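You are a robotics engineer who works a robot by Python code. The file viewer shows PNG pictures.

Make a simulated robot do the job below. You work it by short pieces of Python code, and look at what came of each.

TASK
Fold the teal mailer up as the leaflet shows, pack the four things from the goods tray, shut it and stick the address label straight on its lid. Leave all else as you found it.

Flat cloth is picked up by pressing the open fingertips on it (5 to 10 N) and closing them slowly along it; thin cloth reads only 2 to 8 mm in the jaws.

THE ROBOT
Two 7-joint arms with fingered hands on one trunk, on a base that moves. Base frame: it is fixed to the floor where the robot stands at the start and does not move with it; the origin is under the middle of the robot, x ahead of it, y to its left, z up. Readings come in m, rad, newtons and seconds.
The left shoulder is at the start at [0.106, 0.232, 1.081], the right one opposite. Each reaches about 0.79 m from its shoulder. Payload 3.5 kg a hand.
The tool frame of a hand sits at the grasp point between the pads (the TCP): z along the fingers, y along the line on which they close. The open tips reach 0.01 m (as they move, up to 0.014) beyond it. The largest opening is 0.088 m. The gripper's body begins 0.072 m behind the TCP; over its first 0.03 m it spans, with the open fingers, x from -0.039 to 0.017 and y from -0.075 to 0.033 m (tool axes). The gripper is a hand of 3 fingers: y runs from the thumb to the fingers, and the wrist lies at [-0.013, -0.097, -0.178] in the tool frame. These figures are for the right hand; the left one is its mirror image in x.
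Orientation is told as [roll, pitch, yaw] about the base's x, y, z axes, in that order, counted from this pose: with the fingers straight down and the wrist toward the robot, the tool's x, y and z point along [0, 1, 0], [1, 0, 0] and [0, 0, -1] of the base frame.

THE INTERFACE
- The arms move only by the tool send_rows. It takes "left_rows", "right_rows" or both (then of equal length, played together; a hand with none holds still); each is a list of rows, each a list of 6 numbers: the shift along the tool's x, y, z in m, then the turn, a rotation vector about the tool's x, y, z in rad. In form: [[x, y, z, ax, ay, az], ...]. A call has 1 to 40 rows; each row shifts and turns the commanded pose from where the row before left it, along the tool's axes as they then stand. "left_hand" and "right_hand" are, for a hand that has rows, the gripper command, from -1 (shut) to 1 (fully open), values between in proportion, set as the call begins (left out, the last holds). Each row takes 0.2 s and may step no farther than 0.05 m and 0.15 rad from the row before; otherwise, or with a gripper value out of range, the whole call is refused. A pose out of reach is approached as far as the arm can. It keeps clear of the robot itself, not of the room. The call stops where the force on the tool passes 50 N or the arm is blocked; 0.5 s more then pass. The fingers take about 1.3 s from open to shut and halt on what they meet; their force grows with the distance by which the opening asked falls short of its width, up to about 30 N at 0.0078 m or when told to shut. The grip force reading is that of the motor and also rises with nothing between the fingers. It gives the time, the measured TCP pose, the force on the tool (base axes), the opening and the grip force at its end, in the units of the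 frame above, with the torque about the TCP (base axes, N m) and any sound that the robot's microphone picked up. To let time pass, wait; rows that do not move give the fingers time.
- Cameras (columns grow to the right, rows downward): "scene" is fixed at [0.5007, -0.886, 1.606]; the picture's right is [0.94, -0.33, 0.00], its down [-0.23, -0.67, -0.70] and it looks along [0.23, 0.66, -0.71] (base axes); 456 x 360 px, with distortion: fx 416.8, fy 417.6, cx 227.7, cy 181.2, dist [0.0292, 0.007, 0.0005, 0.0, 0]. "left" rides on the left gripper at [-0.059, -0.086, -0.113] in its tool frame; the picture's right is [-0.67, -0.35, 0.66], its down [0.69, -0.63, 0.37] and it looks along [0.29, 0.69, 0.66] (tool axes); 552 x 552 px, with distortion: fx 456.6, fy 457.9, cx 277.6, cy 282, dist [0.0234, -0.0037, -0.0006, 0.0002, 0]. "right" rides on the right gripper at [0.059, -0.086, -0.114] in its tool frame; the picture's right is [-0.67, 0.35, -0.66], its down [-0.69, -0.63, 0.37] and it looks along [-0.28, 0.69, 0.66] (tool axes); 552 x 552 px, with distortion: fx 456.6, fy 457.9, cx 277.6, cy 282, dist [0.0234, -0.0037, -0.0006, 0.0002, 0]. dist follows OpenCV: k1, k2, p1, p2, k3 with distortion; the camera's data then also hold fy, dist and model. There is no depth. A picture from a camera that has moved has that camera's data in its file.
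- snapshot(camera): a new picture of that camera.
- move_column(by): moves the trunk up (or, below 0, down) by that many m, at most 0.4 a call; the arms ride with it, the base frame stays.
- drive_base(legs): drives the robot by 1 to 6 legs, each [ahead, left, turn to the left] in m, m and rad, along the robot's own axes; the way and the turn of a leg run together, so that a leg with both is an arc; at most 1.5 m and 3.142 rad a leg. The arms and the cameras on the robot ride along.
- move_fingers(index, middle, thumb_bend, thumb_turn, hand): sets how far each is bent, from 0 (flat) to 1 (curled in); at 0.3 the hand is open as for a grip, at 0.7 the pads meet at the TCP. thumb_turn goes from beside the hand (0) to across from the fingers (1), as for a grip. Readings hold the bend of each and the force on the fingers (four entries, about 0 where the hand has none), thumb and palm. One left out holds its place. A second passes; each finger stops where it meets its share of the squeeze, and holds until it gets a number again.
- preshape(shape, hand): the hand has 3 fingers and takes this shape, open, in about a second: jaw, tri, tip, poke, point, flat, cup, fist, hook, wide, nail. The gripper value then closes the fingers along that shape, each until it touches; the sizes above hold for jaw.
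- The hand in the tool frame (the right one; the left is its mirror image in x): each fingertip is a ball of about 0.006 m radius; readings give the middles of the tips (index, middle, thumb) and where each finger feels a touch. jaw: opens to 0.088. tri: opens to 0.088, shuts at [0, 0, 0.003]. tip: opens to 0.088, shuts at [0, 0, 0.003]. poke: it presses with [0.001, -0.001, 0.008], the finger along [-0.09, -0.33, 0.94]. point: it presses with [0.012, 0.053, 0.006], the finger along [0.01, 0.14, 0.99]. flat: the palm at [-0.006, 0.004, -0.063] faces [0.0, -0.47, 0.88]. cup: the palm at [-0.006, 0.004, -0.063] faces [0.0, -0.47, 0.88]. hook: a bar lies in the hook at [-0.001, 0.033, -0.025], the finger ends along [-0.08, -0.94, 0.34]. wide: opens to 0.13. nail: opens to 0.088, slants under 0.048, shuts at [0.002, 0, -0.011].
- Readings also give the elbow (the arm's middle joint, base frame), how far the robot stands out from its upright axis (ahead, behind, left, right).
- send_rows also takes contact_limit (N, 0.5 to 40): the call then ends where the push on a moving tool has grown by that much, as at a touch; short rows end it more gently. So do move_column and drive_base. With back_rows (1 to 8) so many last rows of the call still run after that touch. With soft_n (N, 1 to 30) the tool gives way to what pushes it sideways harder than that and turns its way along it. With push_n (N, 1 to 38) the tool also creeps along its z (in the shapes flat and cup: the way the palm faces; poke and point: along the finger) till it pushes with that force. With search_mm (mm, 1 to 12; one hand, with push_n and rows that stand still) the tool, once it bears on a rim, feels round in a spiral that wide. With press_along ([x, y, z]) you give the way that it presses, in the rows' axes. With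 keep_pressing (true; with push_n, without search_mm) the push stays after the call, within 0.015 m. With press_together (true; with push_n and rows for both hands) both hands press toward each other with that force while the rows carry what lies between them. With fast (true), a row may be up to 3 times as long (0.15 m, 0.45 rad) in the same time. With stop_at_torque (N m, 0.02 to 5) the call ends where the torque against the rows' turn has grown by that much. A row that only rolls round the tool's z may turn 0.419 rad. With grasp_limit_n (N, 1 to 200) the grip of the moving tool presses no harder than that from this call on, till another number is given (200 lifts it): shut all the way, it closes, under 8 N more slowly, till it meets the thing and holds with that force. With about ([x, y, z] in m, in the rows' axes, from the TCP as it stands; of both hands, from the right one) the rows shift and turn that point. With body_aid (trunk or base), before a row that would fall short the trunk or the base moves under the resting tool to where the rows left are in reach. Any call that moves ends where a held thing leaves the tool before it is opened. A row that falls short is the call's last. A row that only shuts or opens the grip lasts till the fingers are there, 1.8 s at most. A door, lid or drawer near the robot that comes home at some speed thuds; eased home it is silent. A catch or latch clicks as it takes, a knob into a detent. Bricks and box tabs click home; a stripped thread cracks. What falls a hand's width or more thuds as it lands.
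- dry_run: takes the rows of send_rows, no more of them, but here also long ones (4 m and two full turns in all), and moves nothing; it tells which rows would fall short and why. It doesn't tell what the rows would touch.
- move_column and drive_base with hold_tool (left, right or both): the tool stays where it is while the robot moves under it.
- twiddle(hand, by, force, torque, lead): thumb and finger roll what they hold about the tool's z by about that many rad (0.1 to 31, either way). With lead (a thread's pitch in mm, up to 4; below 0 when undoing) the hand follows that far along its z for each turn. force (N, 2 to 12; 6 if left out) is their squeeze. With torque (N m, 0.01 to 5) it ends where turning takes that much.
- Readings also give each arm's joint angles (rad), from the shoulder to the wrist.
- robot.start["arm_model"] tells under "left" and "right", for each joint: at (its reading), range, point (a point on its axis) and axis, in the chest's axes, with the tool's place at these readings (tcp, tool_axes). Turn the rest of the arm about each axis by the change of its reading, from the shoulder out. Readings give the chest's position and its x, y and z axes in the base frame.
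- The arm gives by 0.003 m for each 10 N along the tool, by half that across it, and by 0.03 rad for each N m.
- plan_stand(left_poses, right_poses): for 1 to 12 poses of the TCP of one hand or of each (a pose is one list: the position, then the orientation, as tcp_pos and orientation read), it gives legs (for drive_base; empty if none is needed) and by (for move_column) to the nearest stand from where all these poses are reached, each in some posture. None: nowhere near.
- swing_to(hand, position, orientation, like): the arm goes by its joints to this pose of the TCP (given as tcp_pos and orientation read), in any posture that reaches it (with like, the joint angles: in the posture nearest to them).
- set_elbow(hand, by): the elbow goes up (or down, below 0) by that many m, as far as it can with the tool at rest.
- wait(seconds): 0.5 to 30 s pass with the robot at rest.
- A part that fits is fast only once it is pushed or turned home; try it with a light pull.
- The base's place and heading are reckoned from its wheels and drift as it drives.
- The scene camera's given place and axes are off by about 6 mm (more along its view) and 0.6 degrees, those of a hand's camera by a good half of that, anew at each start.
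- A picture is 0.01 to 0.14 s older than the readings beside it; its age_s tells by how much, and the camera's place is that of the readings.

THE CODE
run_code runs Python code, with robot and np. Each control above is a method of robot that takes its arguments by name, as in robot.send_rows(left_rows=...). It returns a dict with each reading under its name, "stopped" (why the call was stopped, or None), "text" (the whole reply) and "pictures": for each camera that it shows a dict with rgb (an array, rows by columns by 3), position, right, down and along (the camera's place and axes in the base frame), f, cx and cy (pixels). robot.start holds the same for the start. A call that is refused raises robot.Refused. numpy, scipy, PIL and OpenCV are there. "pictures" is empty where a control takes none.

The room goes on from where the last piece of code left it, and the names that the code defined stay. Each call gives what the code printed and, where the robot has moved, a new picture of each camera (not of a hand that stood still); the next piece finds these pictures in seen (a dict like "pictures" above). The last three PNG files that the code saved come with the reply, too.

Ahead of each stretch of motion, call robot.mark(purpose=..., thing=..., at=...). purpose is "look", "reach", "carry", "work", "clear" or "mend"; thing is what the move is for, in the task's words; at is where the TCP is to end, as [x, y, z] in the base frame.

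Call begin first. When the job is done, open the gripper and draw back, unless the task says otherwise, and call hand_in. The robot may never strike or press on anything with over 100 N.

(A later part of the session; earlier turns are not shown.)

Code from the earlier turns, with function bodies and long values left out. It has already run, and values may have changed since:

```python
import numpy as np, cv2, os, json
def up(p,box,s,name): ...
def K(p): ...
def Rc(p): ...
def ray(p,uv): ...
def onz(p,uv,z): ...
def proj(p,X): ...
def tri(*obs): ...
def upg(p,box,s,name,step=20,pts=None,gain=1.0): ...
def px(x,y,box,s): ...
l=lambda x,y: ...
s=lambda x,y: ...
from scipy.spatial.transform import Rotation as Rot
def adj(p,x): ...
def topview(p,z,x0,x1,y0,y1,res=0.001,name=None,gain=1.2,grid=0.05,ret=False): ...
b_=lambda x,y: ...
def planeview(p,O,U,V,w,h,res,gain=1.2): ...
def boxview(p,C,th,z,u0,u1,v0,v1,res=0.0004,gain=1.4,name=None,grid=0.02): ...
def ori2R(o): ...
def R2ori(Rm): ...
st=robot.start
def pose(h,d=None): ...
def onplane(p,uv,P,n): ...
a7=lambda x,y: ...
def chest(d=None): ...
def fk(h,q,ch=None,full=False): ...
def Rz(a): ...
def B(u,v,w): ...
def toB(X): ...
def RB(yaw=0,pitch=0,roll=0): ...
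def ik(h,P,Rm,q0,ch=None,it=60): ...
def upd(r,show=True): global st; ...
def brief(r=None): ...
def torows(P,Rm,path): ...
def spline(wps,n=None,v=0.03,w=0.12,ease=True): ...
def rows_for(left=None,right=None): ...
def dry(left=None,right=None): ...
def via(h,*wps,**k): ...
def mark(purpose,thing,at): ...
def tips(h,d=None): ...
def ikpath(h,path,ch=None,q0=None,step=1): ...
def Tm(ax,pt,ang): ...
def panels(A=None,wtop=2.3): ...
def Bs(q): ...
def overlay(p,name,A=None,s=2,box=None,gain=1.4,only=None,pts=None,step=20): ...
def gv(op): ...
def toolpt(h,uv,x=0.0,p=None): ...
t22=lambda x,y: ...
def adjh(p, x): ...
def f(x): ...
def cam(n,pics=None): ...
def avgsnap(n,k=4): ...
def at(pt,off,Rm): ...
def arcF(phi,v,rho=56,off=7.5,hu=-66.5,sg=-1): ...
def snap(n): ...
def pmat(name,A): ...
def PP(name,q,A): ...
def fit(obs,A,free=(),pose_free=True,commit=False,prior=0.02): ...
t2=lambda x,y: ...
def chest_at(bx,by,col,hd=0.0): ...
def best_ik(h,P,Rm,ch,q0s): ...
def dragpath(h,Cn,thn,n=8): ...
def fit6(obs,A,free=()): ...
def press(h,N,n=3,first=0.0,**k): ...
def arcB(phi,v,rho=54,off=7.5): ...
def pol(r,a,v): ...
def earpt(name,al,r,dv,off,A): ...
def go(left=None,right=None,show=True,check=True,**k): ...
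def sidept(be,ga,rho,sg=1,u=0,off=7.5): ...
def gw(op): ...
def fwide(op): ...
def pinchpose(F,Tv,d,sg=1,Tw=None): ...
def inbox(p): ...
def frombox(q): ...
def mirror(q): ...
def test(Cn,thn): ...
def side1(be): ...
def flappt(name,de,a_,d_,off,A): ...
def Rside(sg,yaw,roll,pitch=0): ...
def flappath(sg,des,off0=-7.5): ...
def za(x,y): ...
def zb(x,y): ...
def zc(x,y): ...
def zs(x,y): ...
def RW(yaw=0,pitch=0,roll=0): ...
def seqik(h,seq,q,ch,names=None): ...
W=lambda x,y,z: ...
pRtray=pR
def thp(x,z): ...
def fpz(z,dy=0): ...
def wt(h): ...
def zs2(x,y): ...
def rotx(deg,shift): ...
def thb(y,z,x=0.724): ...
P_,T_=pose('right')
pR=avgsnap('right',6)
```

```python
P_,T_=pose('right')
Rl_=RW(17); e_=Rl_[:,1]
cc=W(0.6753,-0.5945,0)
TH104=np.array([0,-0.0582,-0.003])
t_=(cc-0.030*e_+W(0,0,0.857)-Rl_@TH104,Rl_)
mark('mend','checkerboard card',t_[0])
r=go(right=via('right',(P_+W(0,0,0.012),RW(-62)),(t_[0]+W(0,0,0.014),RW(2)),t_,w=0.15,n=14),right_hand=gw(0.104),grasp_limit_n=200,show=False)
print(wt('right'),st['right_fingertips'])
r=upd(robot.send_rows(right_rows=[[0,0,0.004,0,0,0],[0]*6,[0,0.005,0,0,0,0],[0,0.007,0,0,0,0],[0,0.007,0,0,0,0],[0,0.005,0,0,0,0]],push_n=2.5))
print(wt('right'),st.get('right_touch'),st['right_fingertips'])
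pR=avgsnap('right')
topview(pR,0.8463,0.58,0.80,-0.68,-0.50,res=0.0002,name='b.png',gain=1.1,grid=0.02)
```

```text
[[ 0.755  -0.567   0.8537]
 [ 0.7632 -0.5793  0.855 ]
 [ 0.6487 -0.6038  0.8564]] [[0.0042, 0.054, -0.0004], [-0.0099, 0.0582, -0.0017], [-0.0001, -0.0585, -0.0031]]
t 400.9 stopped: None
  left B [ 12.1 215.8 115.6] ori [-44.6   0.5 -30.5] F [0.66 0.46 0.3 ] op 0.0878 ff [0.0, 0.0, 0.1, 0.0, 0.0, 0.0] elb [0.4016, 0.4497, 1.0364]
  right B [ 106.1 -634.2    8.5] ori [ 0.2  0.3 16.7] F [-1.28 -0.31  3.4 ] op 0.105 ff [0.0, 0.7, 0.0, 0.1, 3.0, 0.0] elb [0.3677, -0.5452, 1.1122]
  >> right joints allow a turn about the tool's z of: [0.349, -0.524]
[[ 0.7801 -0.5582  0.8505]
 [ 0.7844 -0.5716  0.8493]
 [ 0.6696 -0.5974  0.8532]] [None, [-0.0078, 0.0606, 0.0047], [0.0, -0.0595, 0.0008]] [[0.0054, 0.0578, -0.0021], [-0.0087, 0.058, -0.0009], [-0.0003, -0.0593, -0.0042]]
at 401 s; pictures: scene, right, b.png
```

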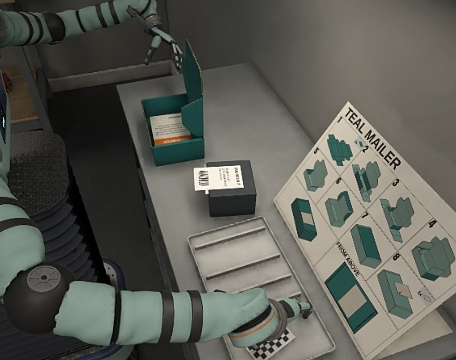

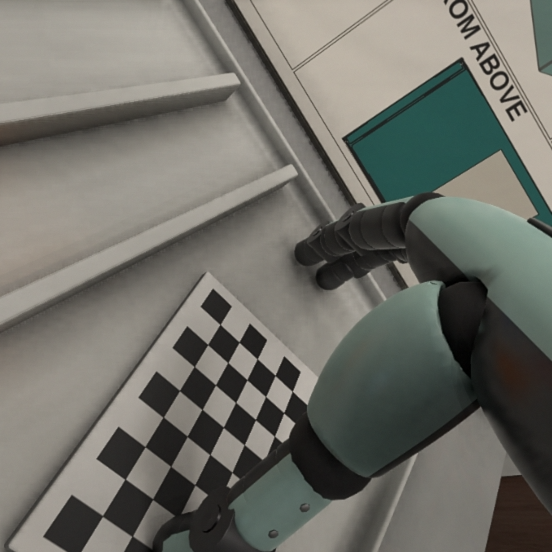

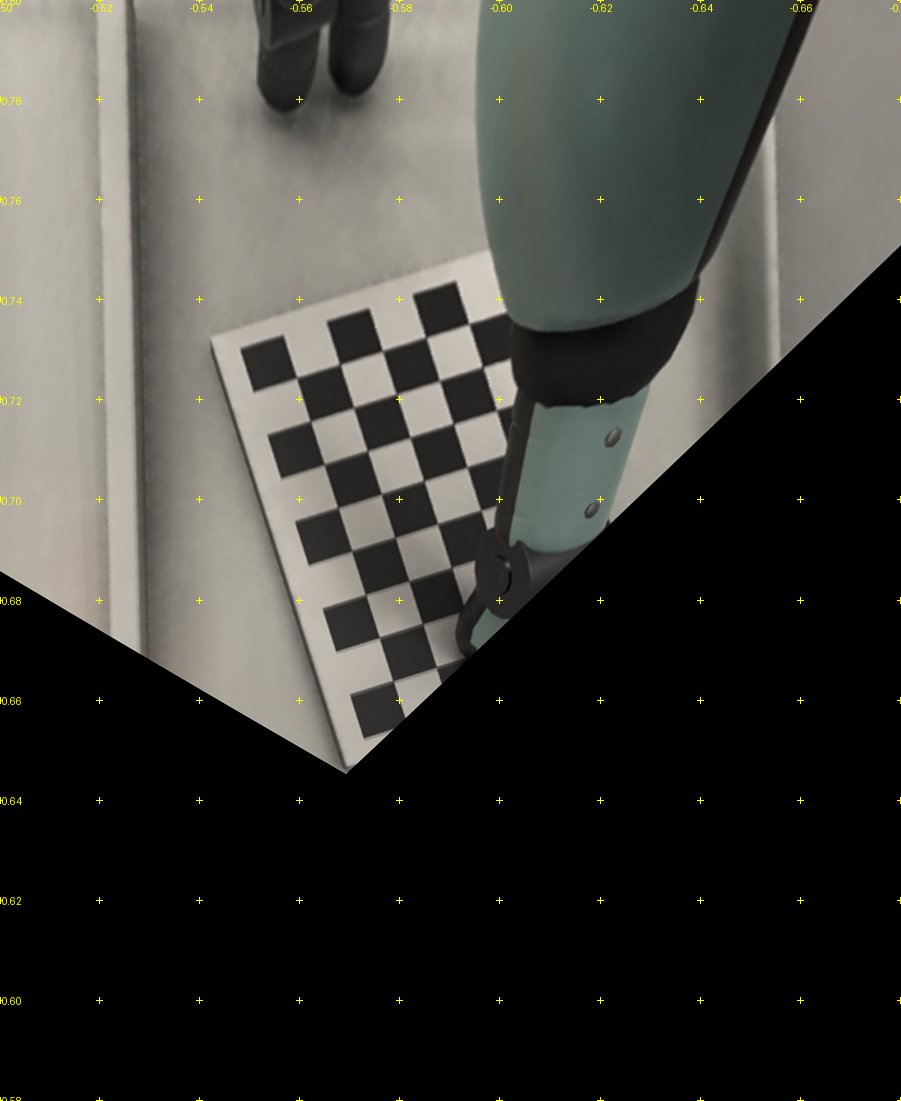

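```python
P_,T_=pose('right')
Rg_=RW(17.4)@Rot.from_rotvec([-0.015,-0.08,0]).as_matrix()
g=(W(0.6988,-0.5858,0.8495),Rg_)
mark('reach','checkerboard card',g[0])
r=go(right=via('right',(P_+W(-0.004,-0.001,0.007),T_),(g[0]+W(0.002,0,0.006),Rg_),g,n=5),right_hand=gw(0.101),show=False)
print(wt('right'),st['right_force'])
r=upd(robot.send_rows(right_rows=[[0,0,0.002,0,0,0],[0]*6],push_n=8),False); print(wt('right'),st['right_finger forces'],st['right_force'])
r=upd(robot.send_rows(right_rows=[[0]*6]*7,push_n=16,right_hand=-1,grasp_limit_n=18))
print(wt('right'),st.get('right_touch'),st['right_fingertips'],st['right_grip_force'])
```

```text
[[ 0.7494 -0.5623  0.8507]
 [ 0.7551 -0.5753  0.8502]
 [ 0.6428 -0.6011  0.8502]] [0.4, -1.0, -0.6]
[[ 0.7499 -0.5626  0.8491]
 [ 0.7549 -0.5779  0.8501]
 [ 0.6443 -0.6013  0.8488]] [0.0, 4.0, 0.0, 0.0, 4.3, 0.1] [-0.6, 0.1, 8.1]
t 405.6 stopped: None
  left B [ 11.7 217.3 114.8] ori [-44.6   0.3 -30.5] F [ 0.06  0.51 -0.5 ] op 0.0878 ff [0.1, 0.0, 0.0, 0.1, 0.0, 0.0] elb [0.4035, 0.4449, 1.0361]
  right B [  78.3 -640.9   11.3] ori [-4.9 -1.4 17.6] F [-2.59 -0.22 19.1 ] op 0.0855 ff [12.6, 6.8, 0.1, 0.1, 16.3, 0.1] elb [0.3408, -0.5597, 1.1303]
  >> right joints allow a turn about the tool's z of: [0.175, -0.873]
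[[ 0.7412 -0.5668  0.8494]
 [ 0.748  -0.5789  0.8514]
 [ 0.6495 -0.6011  0.8495]] [[0.0041, 0.0442, 0.0051], [-0.0057, 0.0507, 0.0082], [0.0003, -0.0508, 0.0029]] [[0.004, 0.0464, 0.0029], [-0.0097, 0.0492, 0.0021], [-0.0011, -0.0514, 0.0009]] 18.0
at 406 s; pictures: scene, right
```

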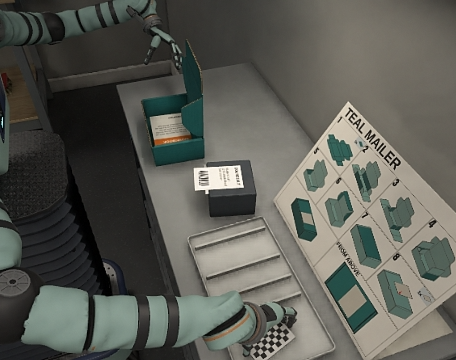

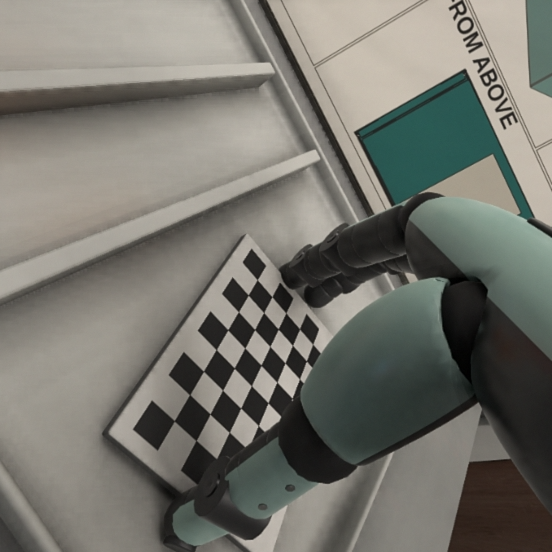

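```python
r=upd(robot.send_rows(right_rows=[[0,0,0,0,-0.04,0],[0,0,0,0,-0.04,0]]+[[0]*6]*3,push_n=30))
print(wt('right'),st.get('right_touch'),st['right_fingertips'],st['right_grip_force'])
```

```text
t 406.7 stopped: None
  left B [ 11.3 219.  115.3] ori [-44.9   0.2 -30.5] F [-0.4  -0.03 -0.9 ] op 0.0878 ff [0.1, 0.1, 0.1, 0.0, 0.0, 0.1] elb [0.4077, 0.4468, 1.0353]
  right B [  79.  -639.2   10.4] ori [-9.6 -2.1 17.4] F [-4.47  1.83 30.  ] op 0.0831 ff [16.5, 7.0, 0.0, 0.0, 21.1, 0.1] elb [0.3387, -0.5555, 1.1369]
  >> right joints allow a turn about the tool's z of: [0.0, -1.047]
[[ 0.7418 -0.5642  0.8492]
 [ 0.7478 -0.5779  0.8513]
 [ 0.6518 -0.6006  0.8478]] [[0.0066, 0.0459, 0.0058], [-0.0062, 0.0496, 0.0091], [-0.002, -0.0474, 0.0019]] [[0.0052, 0.0464, 0.0022], [-0.0098, 0.0481, 0.0027], [-0.0028, -0.0504, 0.0015]] 18.1
at 407 s; pictures: scene, right
```

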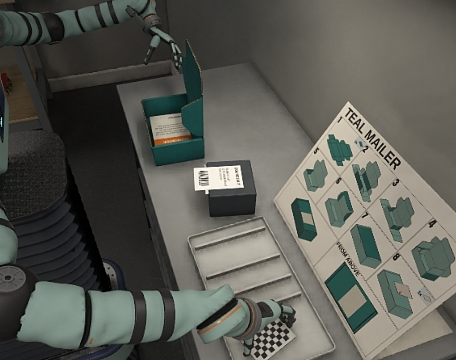

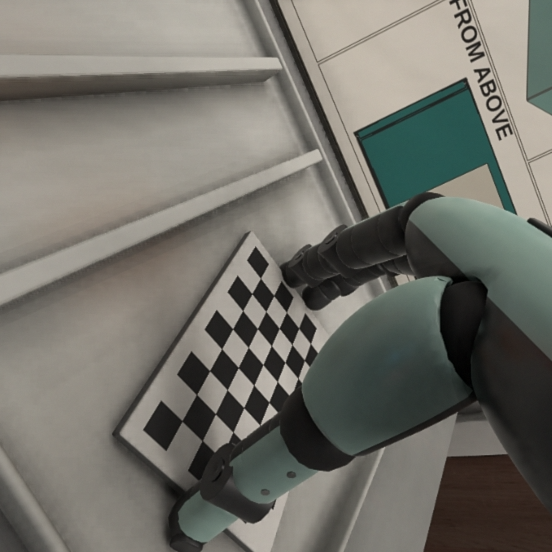

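```python
P_,T_=pose('right')
mark('carry','checkerboard card',B(0,0,36))
r=go(right=[(P_+W(0,0,dz),T_) for dz in (0.001,0.003,0.007,0.013)])
print(wt('right'),st.get('right_touch'),st['right_fingertips'],st['right_grip_force'])
pR=avgsnap('right'); upg(pR,(80,200,400,552),3,'a.png',step=40,gain=1.3)
```

```text
t 408.0 stopped: None
  left B [ 11.2 217.8 114.7] ori [-44.6   0.5 -30.4] F [ 0.61 -0.05  0.6 ] op 0.0878 ff [0.1, 0.0, 0.0, 0.0, 0.0, 0.0] elb [0.407, 0.4481, 1.0352]
  right B [  78.7 -641.    11.9] ori [-9.4 -1.4 17.5] F [0.35 1.84 9.4 ] op 0.0832 ff [11.6, 3.1, 0.1, 0.0, 15.0, 0.1] elb [0.3343, -0.5602, 1.1416]
  >> right joints allow a turn about the tool's z of: [0.0, -1.222]
[[ 0.7427 -0.5668  0.8494]
 [ 0.7456 -0.5794  0.8515]
 [ 0.6523 -0.6007  0.8501]] [[0.0048, 0.0443, 0.0041], [-0.0089, 0.044, 0.0066], [-0.0005, -0.0458, 0.0027]] [[0.0042, 0.0475, 0.0032], [-0.0089, 0.0465, 0.0033], [-0.0015, -0.0489, 0.001]] 17.6
at 408 s; pictures: scene, a.png
```

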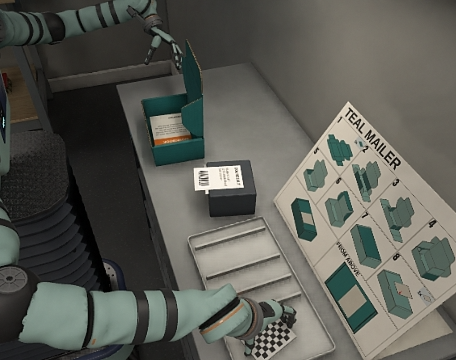

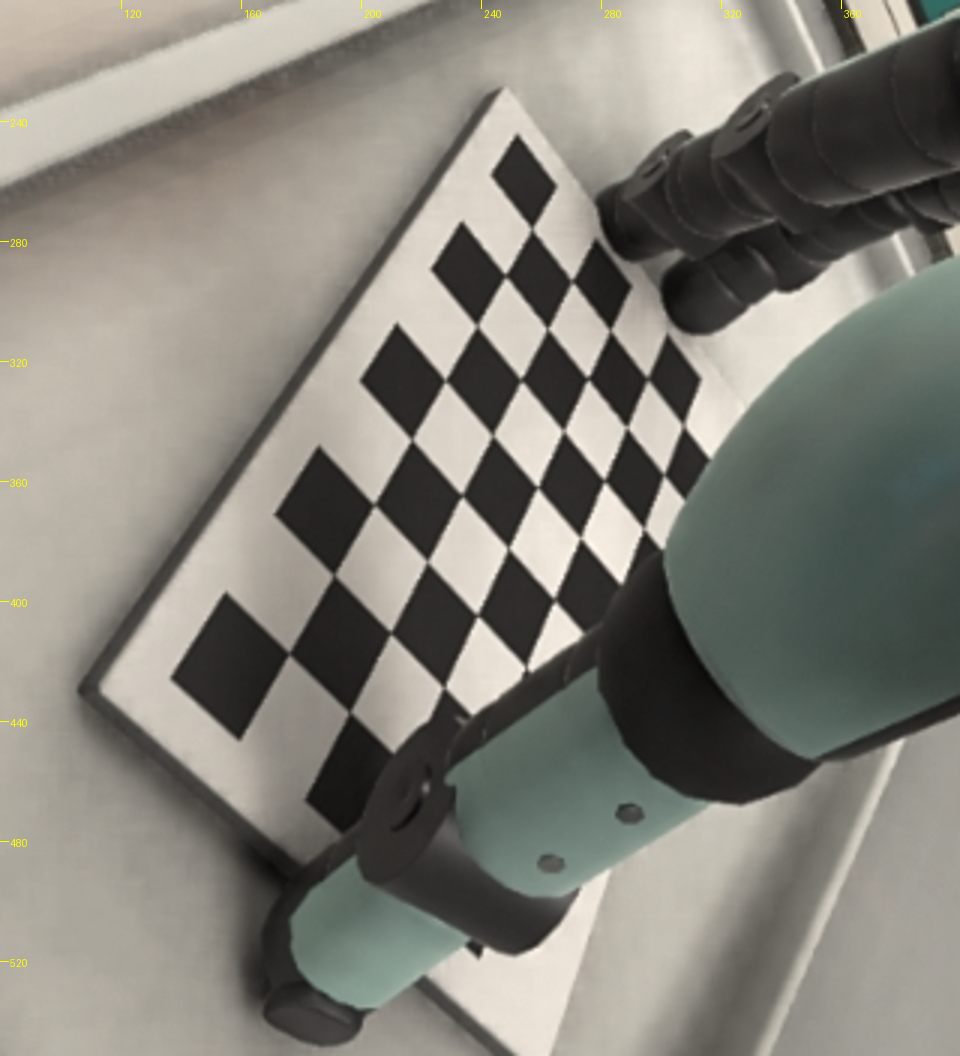

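```python
P_,T_=pose('right')
def rz_(deg): return Rz(np.radians(deg))@T_
pr_=[(P_+W(0,0,0.008),T_),(P_+W(0,0.004,0.020),T_),(P_+W(0.003,0.028,0.023),rz_(-4)),(P_+W(0.005,0.058,0.023),rz_(-10)),(P_+W(0.006,0.078,0.023),rz_(-15))]
r=go(right=pr_)
print(wt('right'),st.get('right_touch'),st['right_fingertips'],st['right_grip_force'])
```

```text
t 409.2 stopped: stopped in row 4 (right hand): the held thing left the tool; the commanded pose is now the measured one
  left B [ 13.8 216.2 114.5] ori [-44.6   0.6 -30.5] F [-0.27 -0.32 -0.1 ] op 0.0878 ff [0.0, 0.0, 0.1, 0.0, 0.0, 0.0] elb [0.4028, 0.4488, 1.0365]
  right B [  80.  -630.5   26.7] ori [-9.1 -1.  16.4] F [ 0.81 -0.03 -0.4 ] op 0.0693 ff [0.0, 0.0, 0.0, 0.1, 0.0, 0.0] elb [0.3359, -0.5598, 1.1619]
  >> right joints allow a turn about the tool's z of: [0.0, -1.396] | stopped in row 4 (right hand): the held thing left the tool; the commanded pose is now the measured one
[[ 0.7349 -0.5605  0.8632]
 [ 0.7413 -0.5724  0.8647]
 [ 0.6615 -0.5865  0.8629]] None [[0.004, 0.0367, 0.0037], [-0.0093, 0.0395, 0.0044], [-0.0003, -0.0411, 0.0034]] 0.0
at 409 s; pictures: scene, right
```

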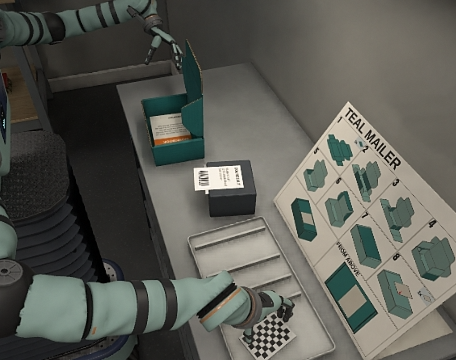

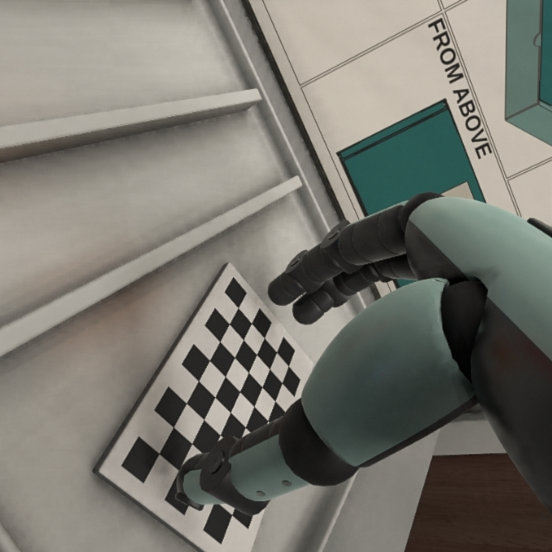

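```python
pR=avgsnap('right',6)
topview(pR,0.8478,0.60,0.80,-0.66,-0.50,res=0.0002,name='b.png',gain=1.1,grid=0.02)
cBL,cFL=onz(pR,(228.3,262.5),0.8478),onz(pR,(97.5,471),0.8478); print(cBL,cFL,np.linalg.norm(cBL-cFL),np.degrees(np.arctan2(*(cBL-cFL)[1::-1])))
upg(pR,(80,200,400,552),3,'a.png',step=40,gain=1.3,pts=[(228.3,262.5),(97.5,471)])
```

```text
[ 0.7293 -0.5404  0.8478] [ 0.646  -0.5682  0.8478] 0.08778629117571336 18.495556261854173
at 411 s; pictures: b.png, a.png
```

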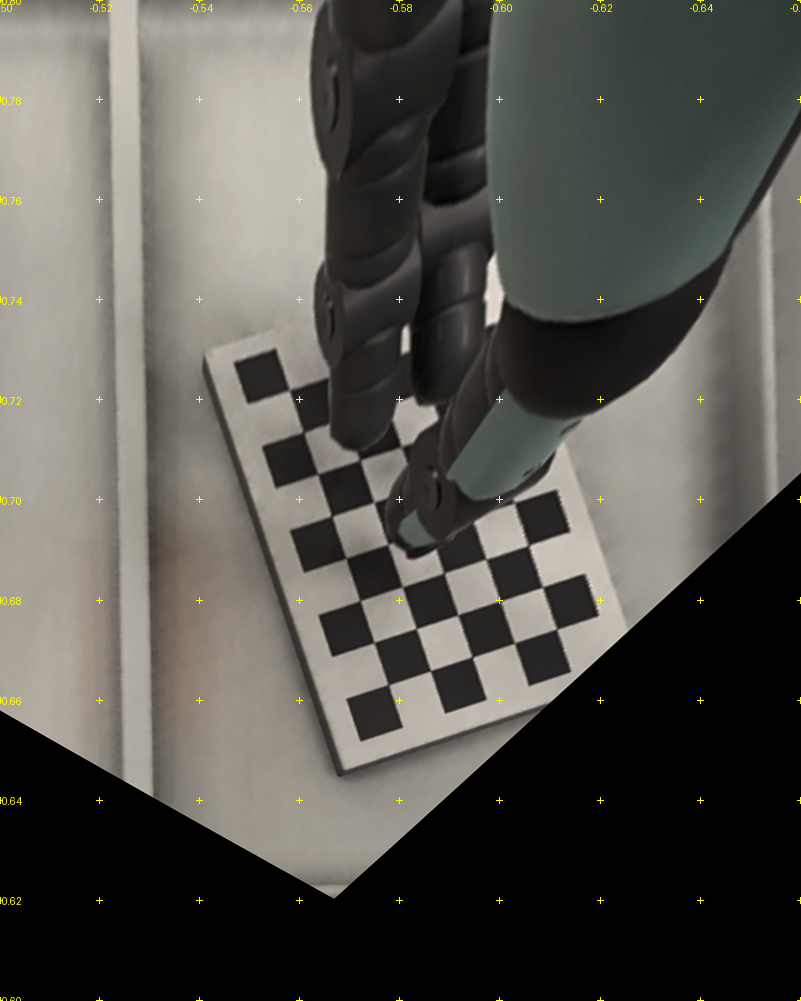

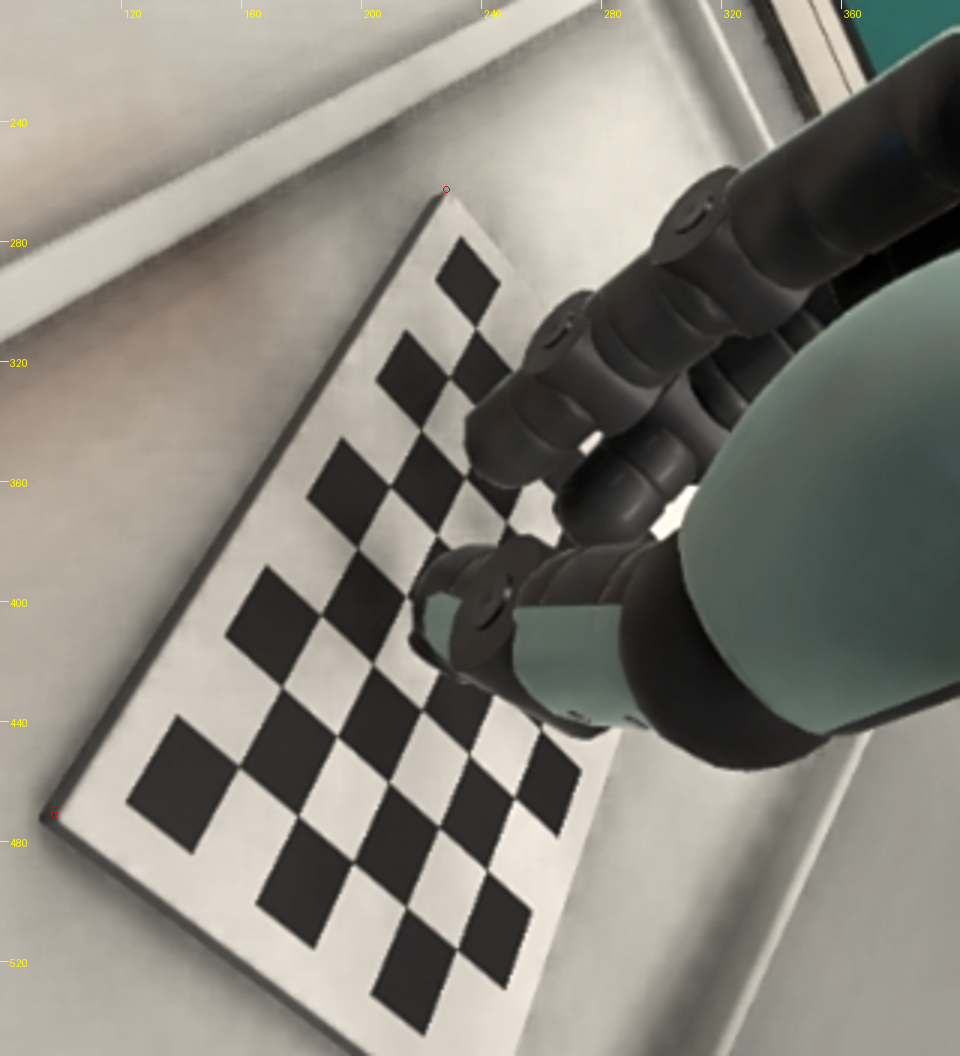

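```python
P_,T_=pose('right')
Rg_=RW(18.5)@Rot.from_rotvec([-0.015,-0.11,0]).as_matrix()
g=(W(0.6978,-0.5838,0.8520),Rg_)
mark('mend','checkerboard card',g[0])
pr_=spline([(P_,T_),(g[0]+W(0,0,0.011),Rg_)],n=5)+[(g[0]+W(0,0,0.005),Rg_),g]
r=go(right=pr_,right_hand=gw(0.098),grasp_limit_n=200,show=False)
print(wt('right'),st['right_force'],st['right_fingertips'])
r=upd(robot.send_rows(right_rows=[[0,0,0.001,0,0,0],[0]*6,[0]*6],push_n=2.5),False); print(wt('right'),st['right_finger forces'],st['right_force'])
r=upd(robot.send_rows(right_rows=[[0]*6]*10,push_n=2.5,right_hand=-1,grasp_limit_n=3.5))
print(wt('right'),st.get('right_touch'),st['right_fingertips'],st['right_grip_force'])
```

```text
[[ 0.7475 -0.5597  0.8535]
 [ 0.7517 -0.5737  0.8533]
 [ 0.6443 -0.5986  0.8516]] [0.6, 0.3, -0.4] [[0.0045, 0.0552, -0.0008], [-0.01, 0.0548, 0.001], [0.0004, -0.055, -0.0009]]
[[ 0.7486 -0.5608  0.8509]
 [ 0.7526 -0.5735  0.8498]
 [ 0.6454 -0.5997  0.8492]] [0.1, 1.2, 0.1, 0.1, 2.1, 0.0] [-0.5, -0.1, 3.3]
t 416.3 stopped: None
  left B [ 12.8 215.7 116.4] ori [-44.7   0.5 -30.5] F [0.85 0.67 0.1 ] op 0.0878 ff [0.0, 0.1, 0.1, 0.0, 0.0, 0.0] elb [0.4028, 0.4488, 1.0365]
  right B [  77.5 -639.8   12.9] ori [-6.4 -1.3 18.6] F [ 0.37 -0.77  2.4 ] op 0.0889 ff [1.1, 1.7, 0.1, 0.0, 3.6, 0.1] elb [0.3369, -0.5593, 1.1389]
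  >> right joints allow a turn about the tool's z of: [0.175, -1.047]
[[ 0.7432 -0.5624  0.8514]
 [ 0.7475 -0.5769  0.852 ]
 [ 0.6507 -0.5987  0.8495]] [[0.0043, 0.0447, 0.0042], [-0.0085, 0.0456, 0.0077], [-0.0005, -0.0466, 0.0048]] [[0.0054, 0.05, 0.0022], [-0.0097, 0.0495, 0.0033], [0.0005, -0.0493, 0.0025]] 3.6
at 416 s; pictures: scene, right
```

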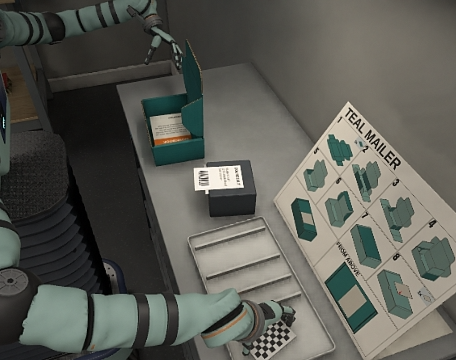

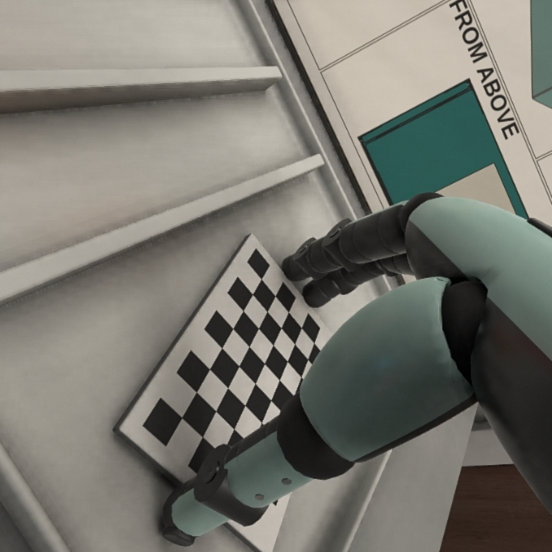

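```python
r=upd(robot.send_rows(right_rows=[[0,0,0.0005,0.012,-0.015,0],[0,0,0.0005,0.012,-0.015,0]]+[[0]*6]*4,push_n=7))
print(wt('right'),st.get('right_touch'),st['right_fingertips'],st['right_grip_force'])
```

```text
t 417.9 stopped: None
  left B [ 12.4 216.1 116.4] ori [-44.7   0.5 -30.5] F [ 0.32 -0.27 -0.4 ] op 0.0878 ff [0.0, 0.1, 0.0, 0.0, 0.1, 0.0] elb [0.4062, 0.4509, 1.0352]
  right B [  78.3 -639.    11.8] ori [-8.5 -0.2 18.6] F [-2.29 -1.4   6.2 ] op 0.0832 ff [1.4, 7.1, 0.0, 0.0, 2.6, 0.0] elb [0.3363, -0.558, 1.1413]
  >> right joints allow a turn about the tool's z of: [0.0, -1.047]
[[ 0.744  -0.5618  0.8492]
 [ 0.7483 -0.5763  0.8503]
 [ 0.6514 -0.5981  0.8493]] [[0.0044, 0.0449, 0.0041], [-0.0074, 0.0498, 0.0091], [0.0002, -0.0451, 0.004]] [[0.0054, 0.05, 0.0022], [-0.0097, 0.0495, 0.0033], [0.0005, -0.0493, 0.0025]] 3.1
at 418 s; pictures: scene, right
```

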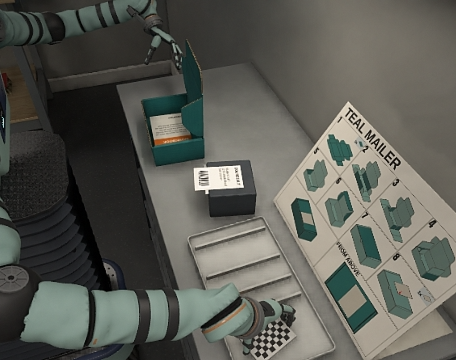

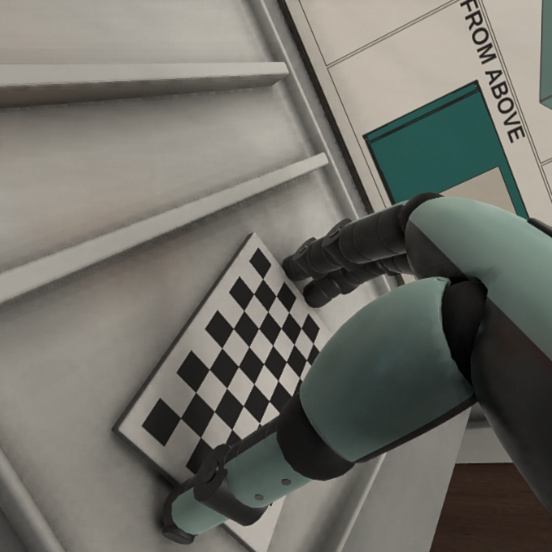

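```python
P_,T_=pose('right')
mark('carry','checkerboard card',W(0.704,-0.506,0.864))
pr_=[(P_+W(0,0,0.005),T_),(P_+W(0,0.001,0.013),T_),(P_+W(0,0.006,0.020),T_),(P_+W(0.003,0.030,0.021),rz_(-5)),(P_+W(0.005,0.058,0.021),rz_(-11)),(P_+W(0.006,0.076,0.021),rz_(-16))]
r=go(right=pr_)
print(wt('right'),st.get('right_touch'),st['right_fingertips'],st['right_grip_force'])
```

```text
t 419.1 stopped: stopped in row 4 (right hand): the held thing left the tool; the commanded pose is now the measured one
  left B [ 12.9 216.4 115.4] ori [-44.6   0.6 -30.4] F [-0.18  0.99 -0.5 ] op 0.0878 ff [0.0, 0.1, 0.1, 0.0, 0.1, 0.0] elb [0.4029, 0.4493, 1.037]
  right B [  78.3 -634.5   24.9] ori [-8.   0.3 18.7] F [-0.22 -0.92  0.  ] op 0.0717 ff [0.0, 0.1, 0.0, 0.0, 0.0, 0.0] elb [0.3395, -0.5612, 1.1512]
  >> right joints allow a turn about the tool's z of: [0.0, -1.222] | stopped in row 4 (right hand): the held thing left the tool; the commanded pose is now the measured one
[[ 0.7354 -0.5607  0.8589]
 [ 0.7379 -0.5741  0.8636]
 [ 0.66   -0.591   0.8622]] None [[0.0054, 0.0404, 0.0053], [-0.0086, 0.0385, 0.0025], [0.0005, -0.0407, 0.0031]] 0.1
at 419 s; pictures: scene, right
```

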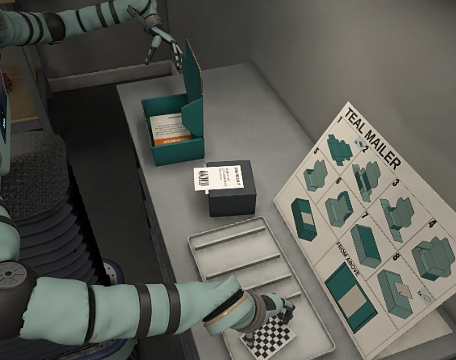

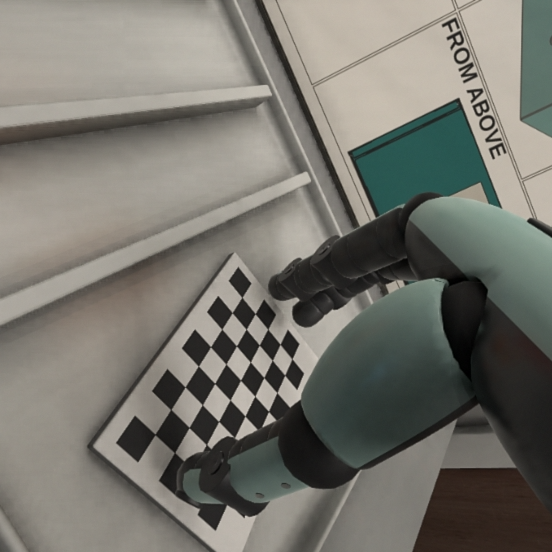

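```python
P_,T_=pose('right')
Rn_=RW(-71.5)
t_=(W(0.697,-0.580,0.872),Rn_)
mark('mend','checkerboard card',t_[0])
r=go(right=via('right',t_,w=0.15,n=13),show=False)
upd(robot.preshape(shape='nail',hand='right'),False); print(st['right_fingertips'],st['right_bend'],st['right_opening'])
pA=snap('right')
r=upd(robot.send_rows(right_rows=[[0]*6]*3,right_hand=gv(0.036),grasp_limit_n=200),False); print(st['right_fingertips'],st['right_bend'],st['right_opening'])
pR=avgsnap('right',4)
upg(pA,(120,180,460,552),3,'b.png',step=40,gain=1.5)
upg(pR,(120,180,460,552),3,'a.png',step=40,gain=1.5)
pS=avgsnap('scene',8); upg(pS,(225,270,320,360),10,'c.png',step=10,gain=1.3)
```

```text
[[0.0002, 0.0458, 0.003], [-0.0073, -0.005, -0.0368], [0.0003, -0.047, 0.0023]] [0.32, 0.91, 0.32, 0.97] 0.0811
[[0.0016, 0.0242, -0.011], [-0.008, -0.0043, -0.0374], [0.001, -0.0253, -0.0117]] [0.63, 0.93, 0.41, 1.0] 0.0362
at 426 s; pictures: scene, right, b.png, a.png, c.png
```

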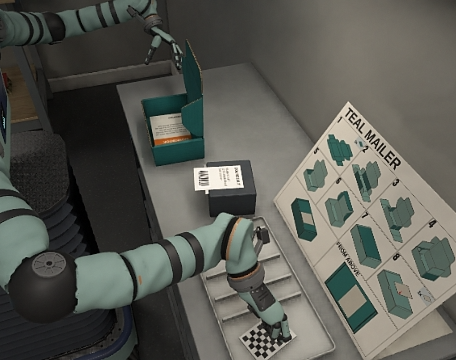

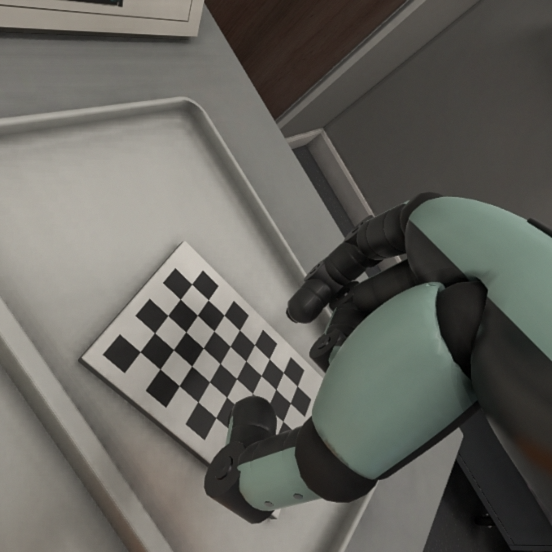

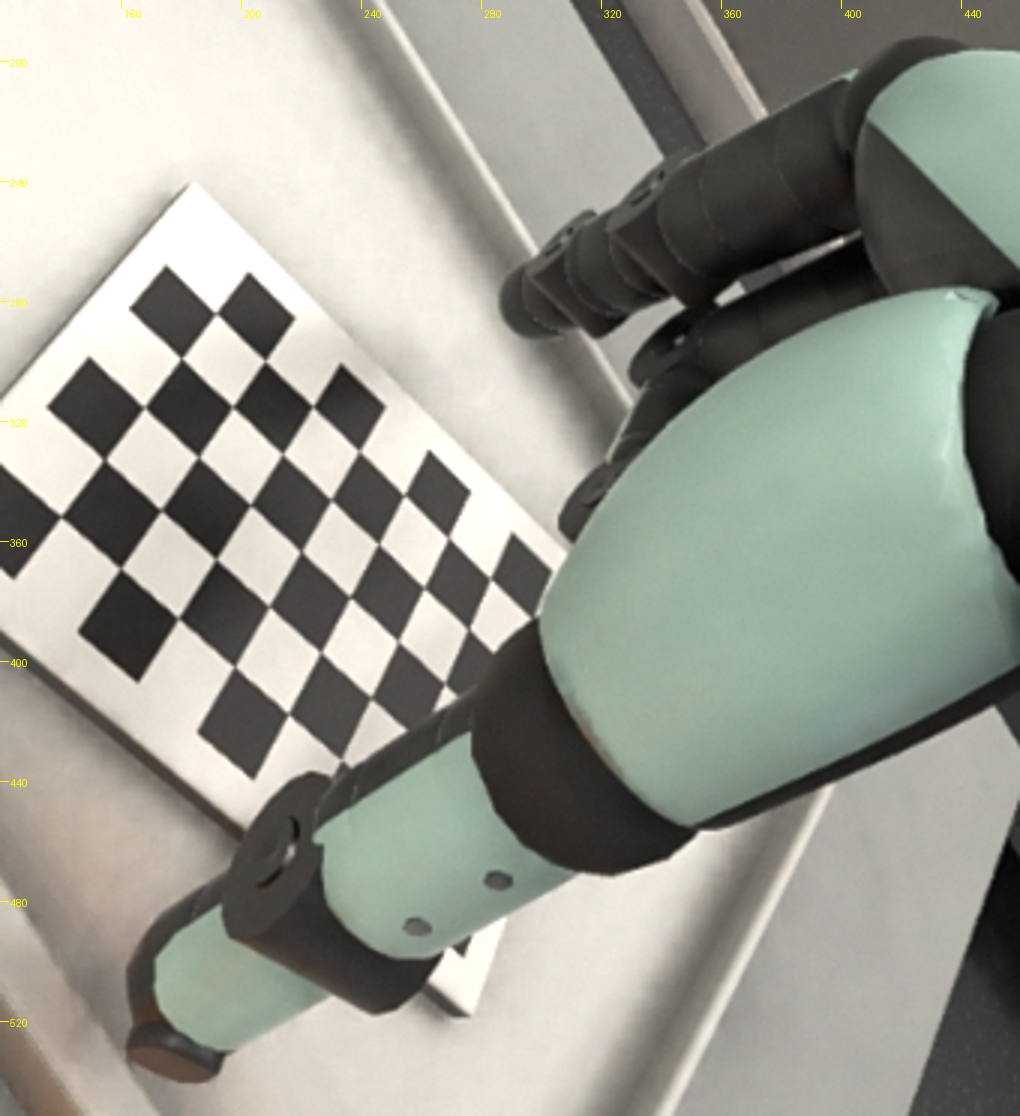

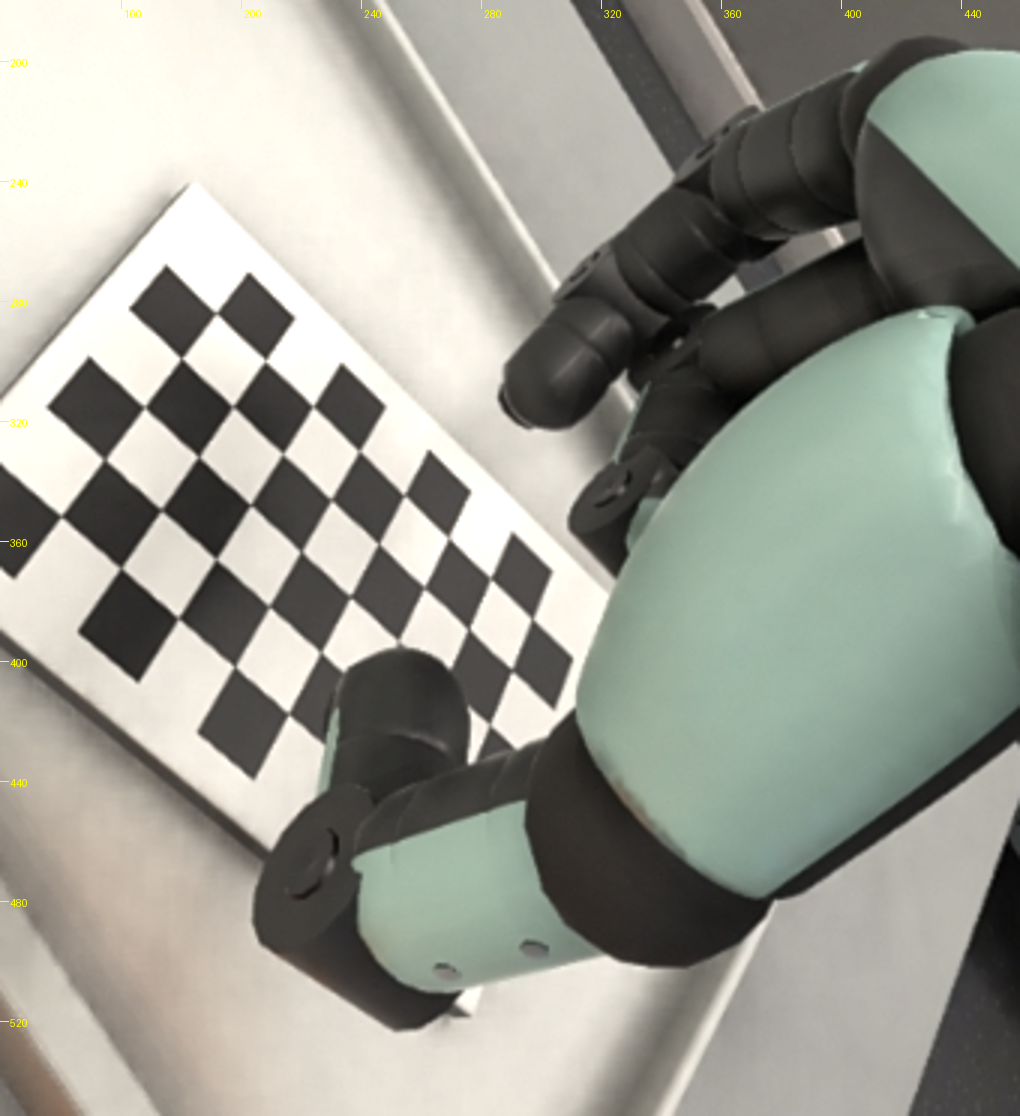

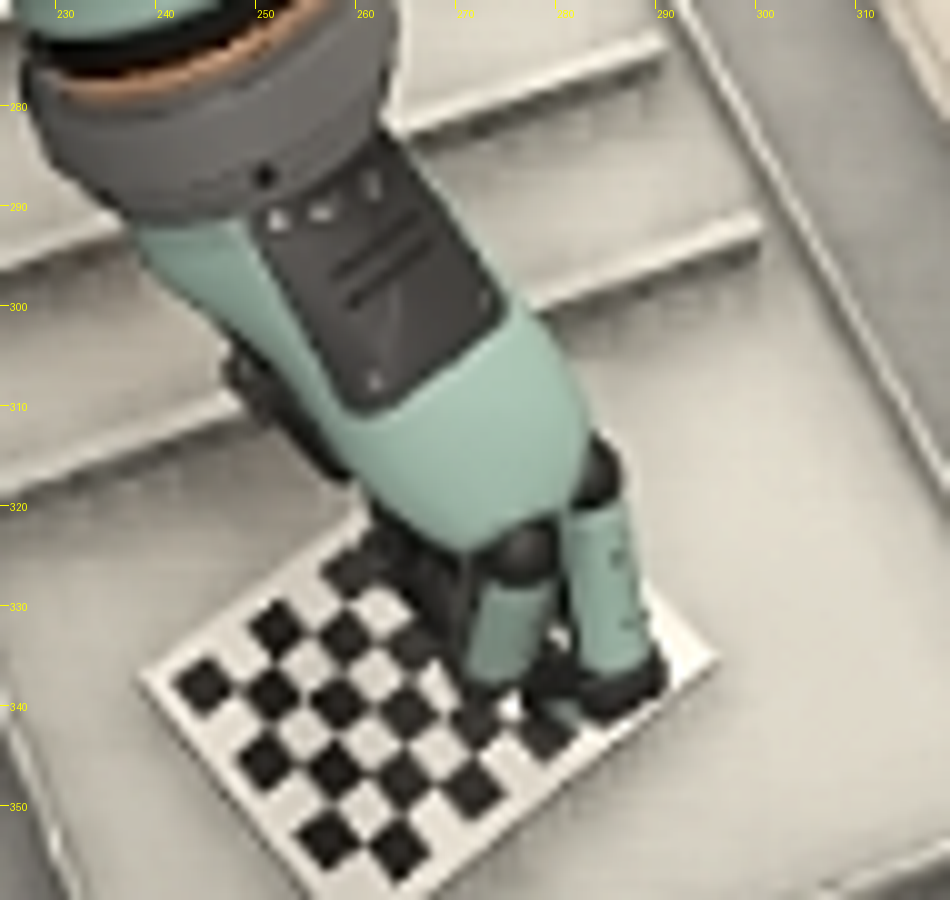

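```python
import inspect
pR=avgsnap('right'); pS2=avgsnap('scene'); pL=avgsnap('left')
upg(pR,(0,0,552,552),2,'r.png',step=50,gain=1.2)
upg(pS2,(120,60,456,330),3,'s.png',step=20,gain=1.1)
topview(pR,0.848,0.60,0.80,-0.68,-0.48,0.00025,'t.png',grid=0.02)
```

```text
at 426 s; pictures: r.png, s.png, t.png
```

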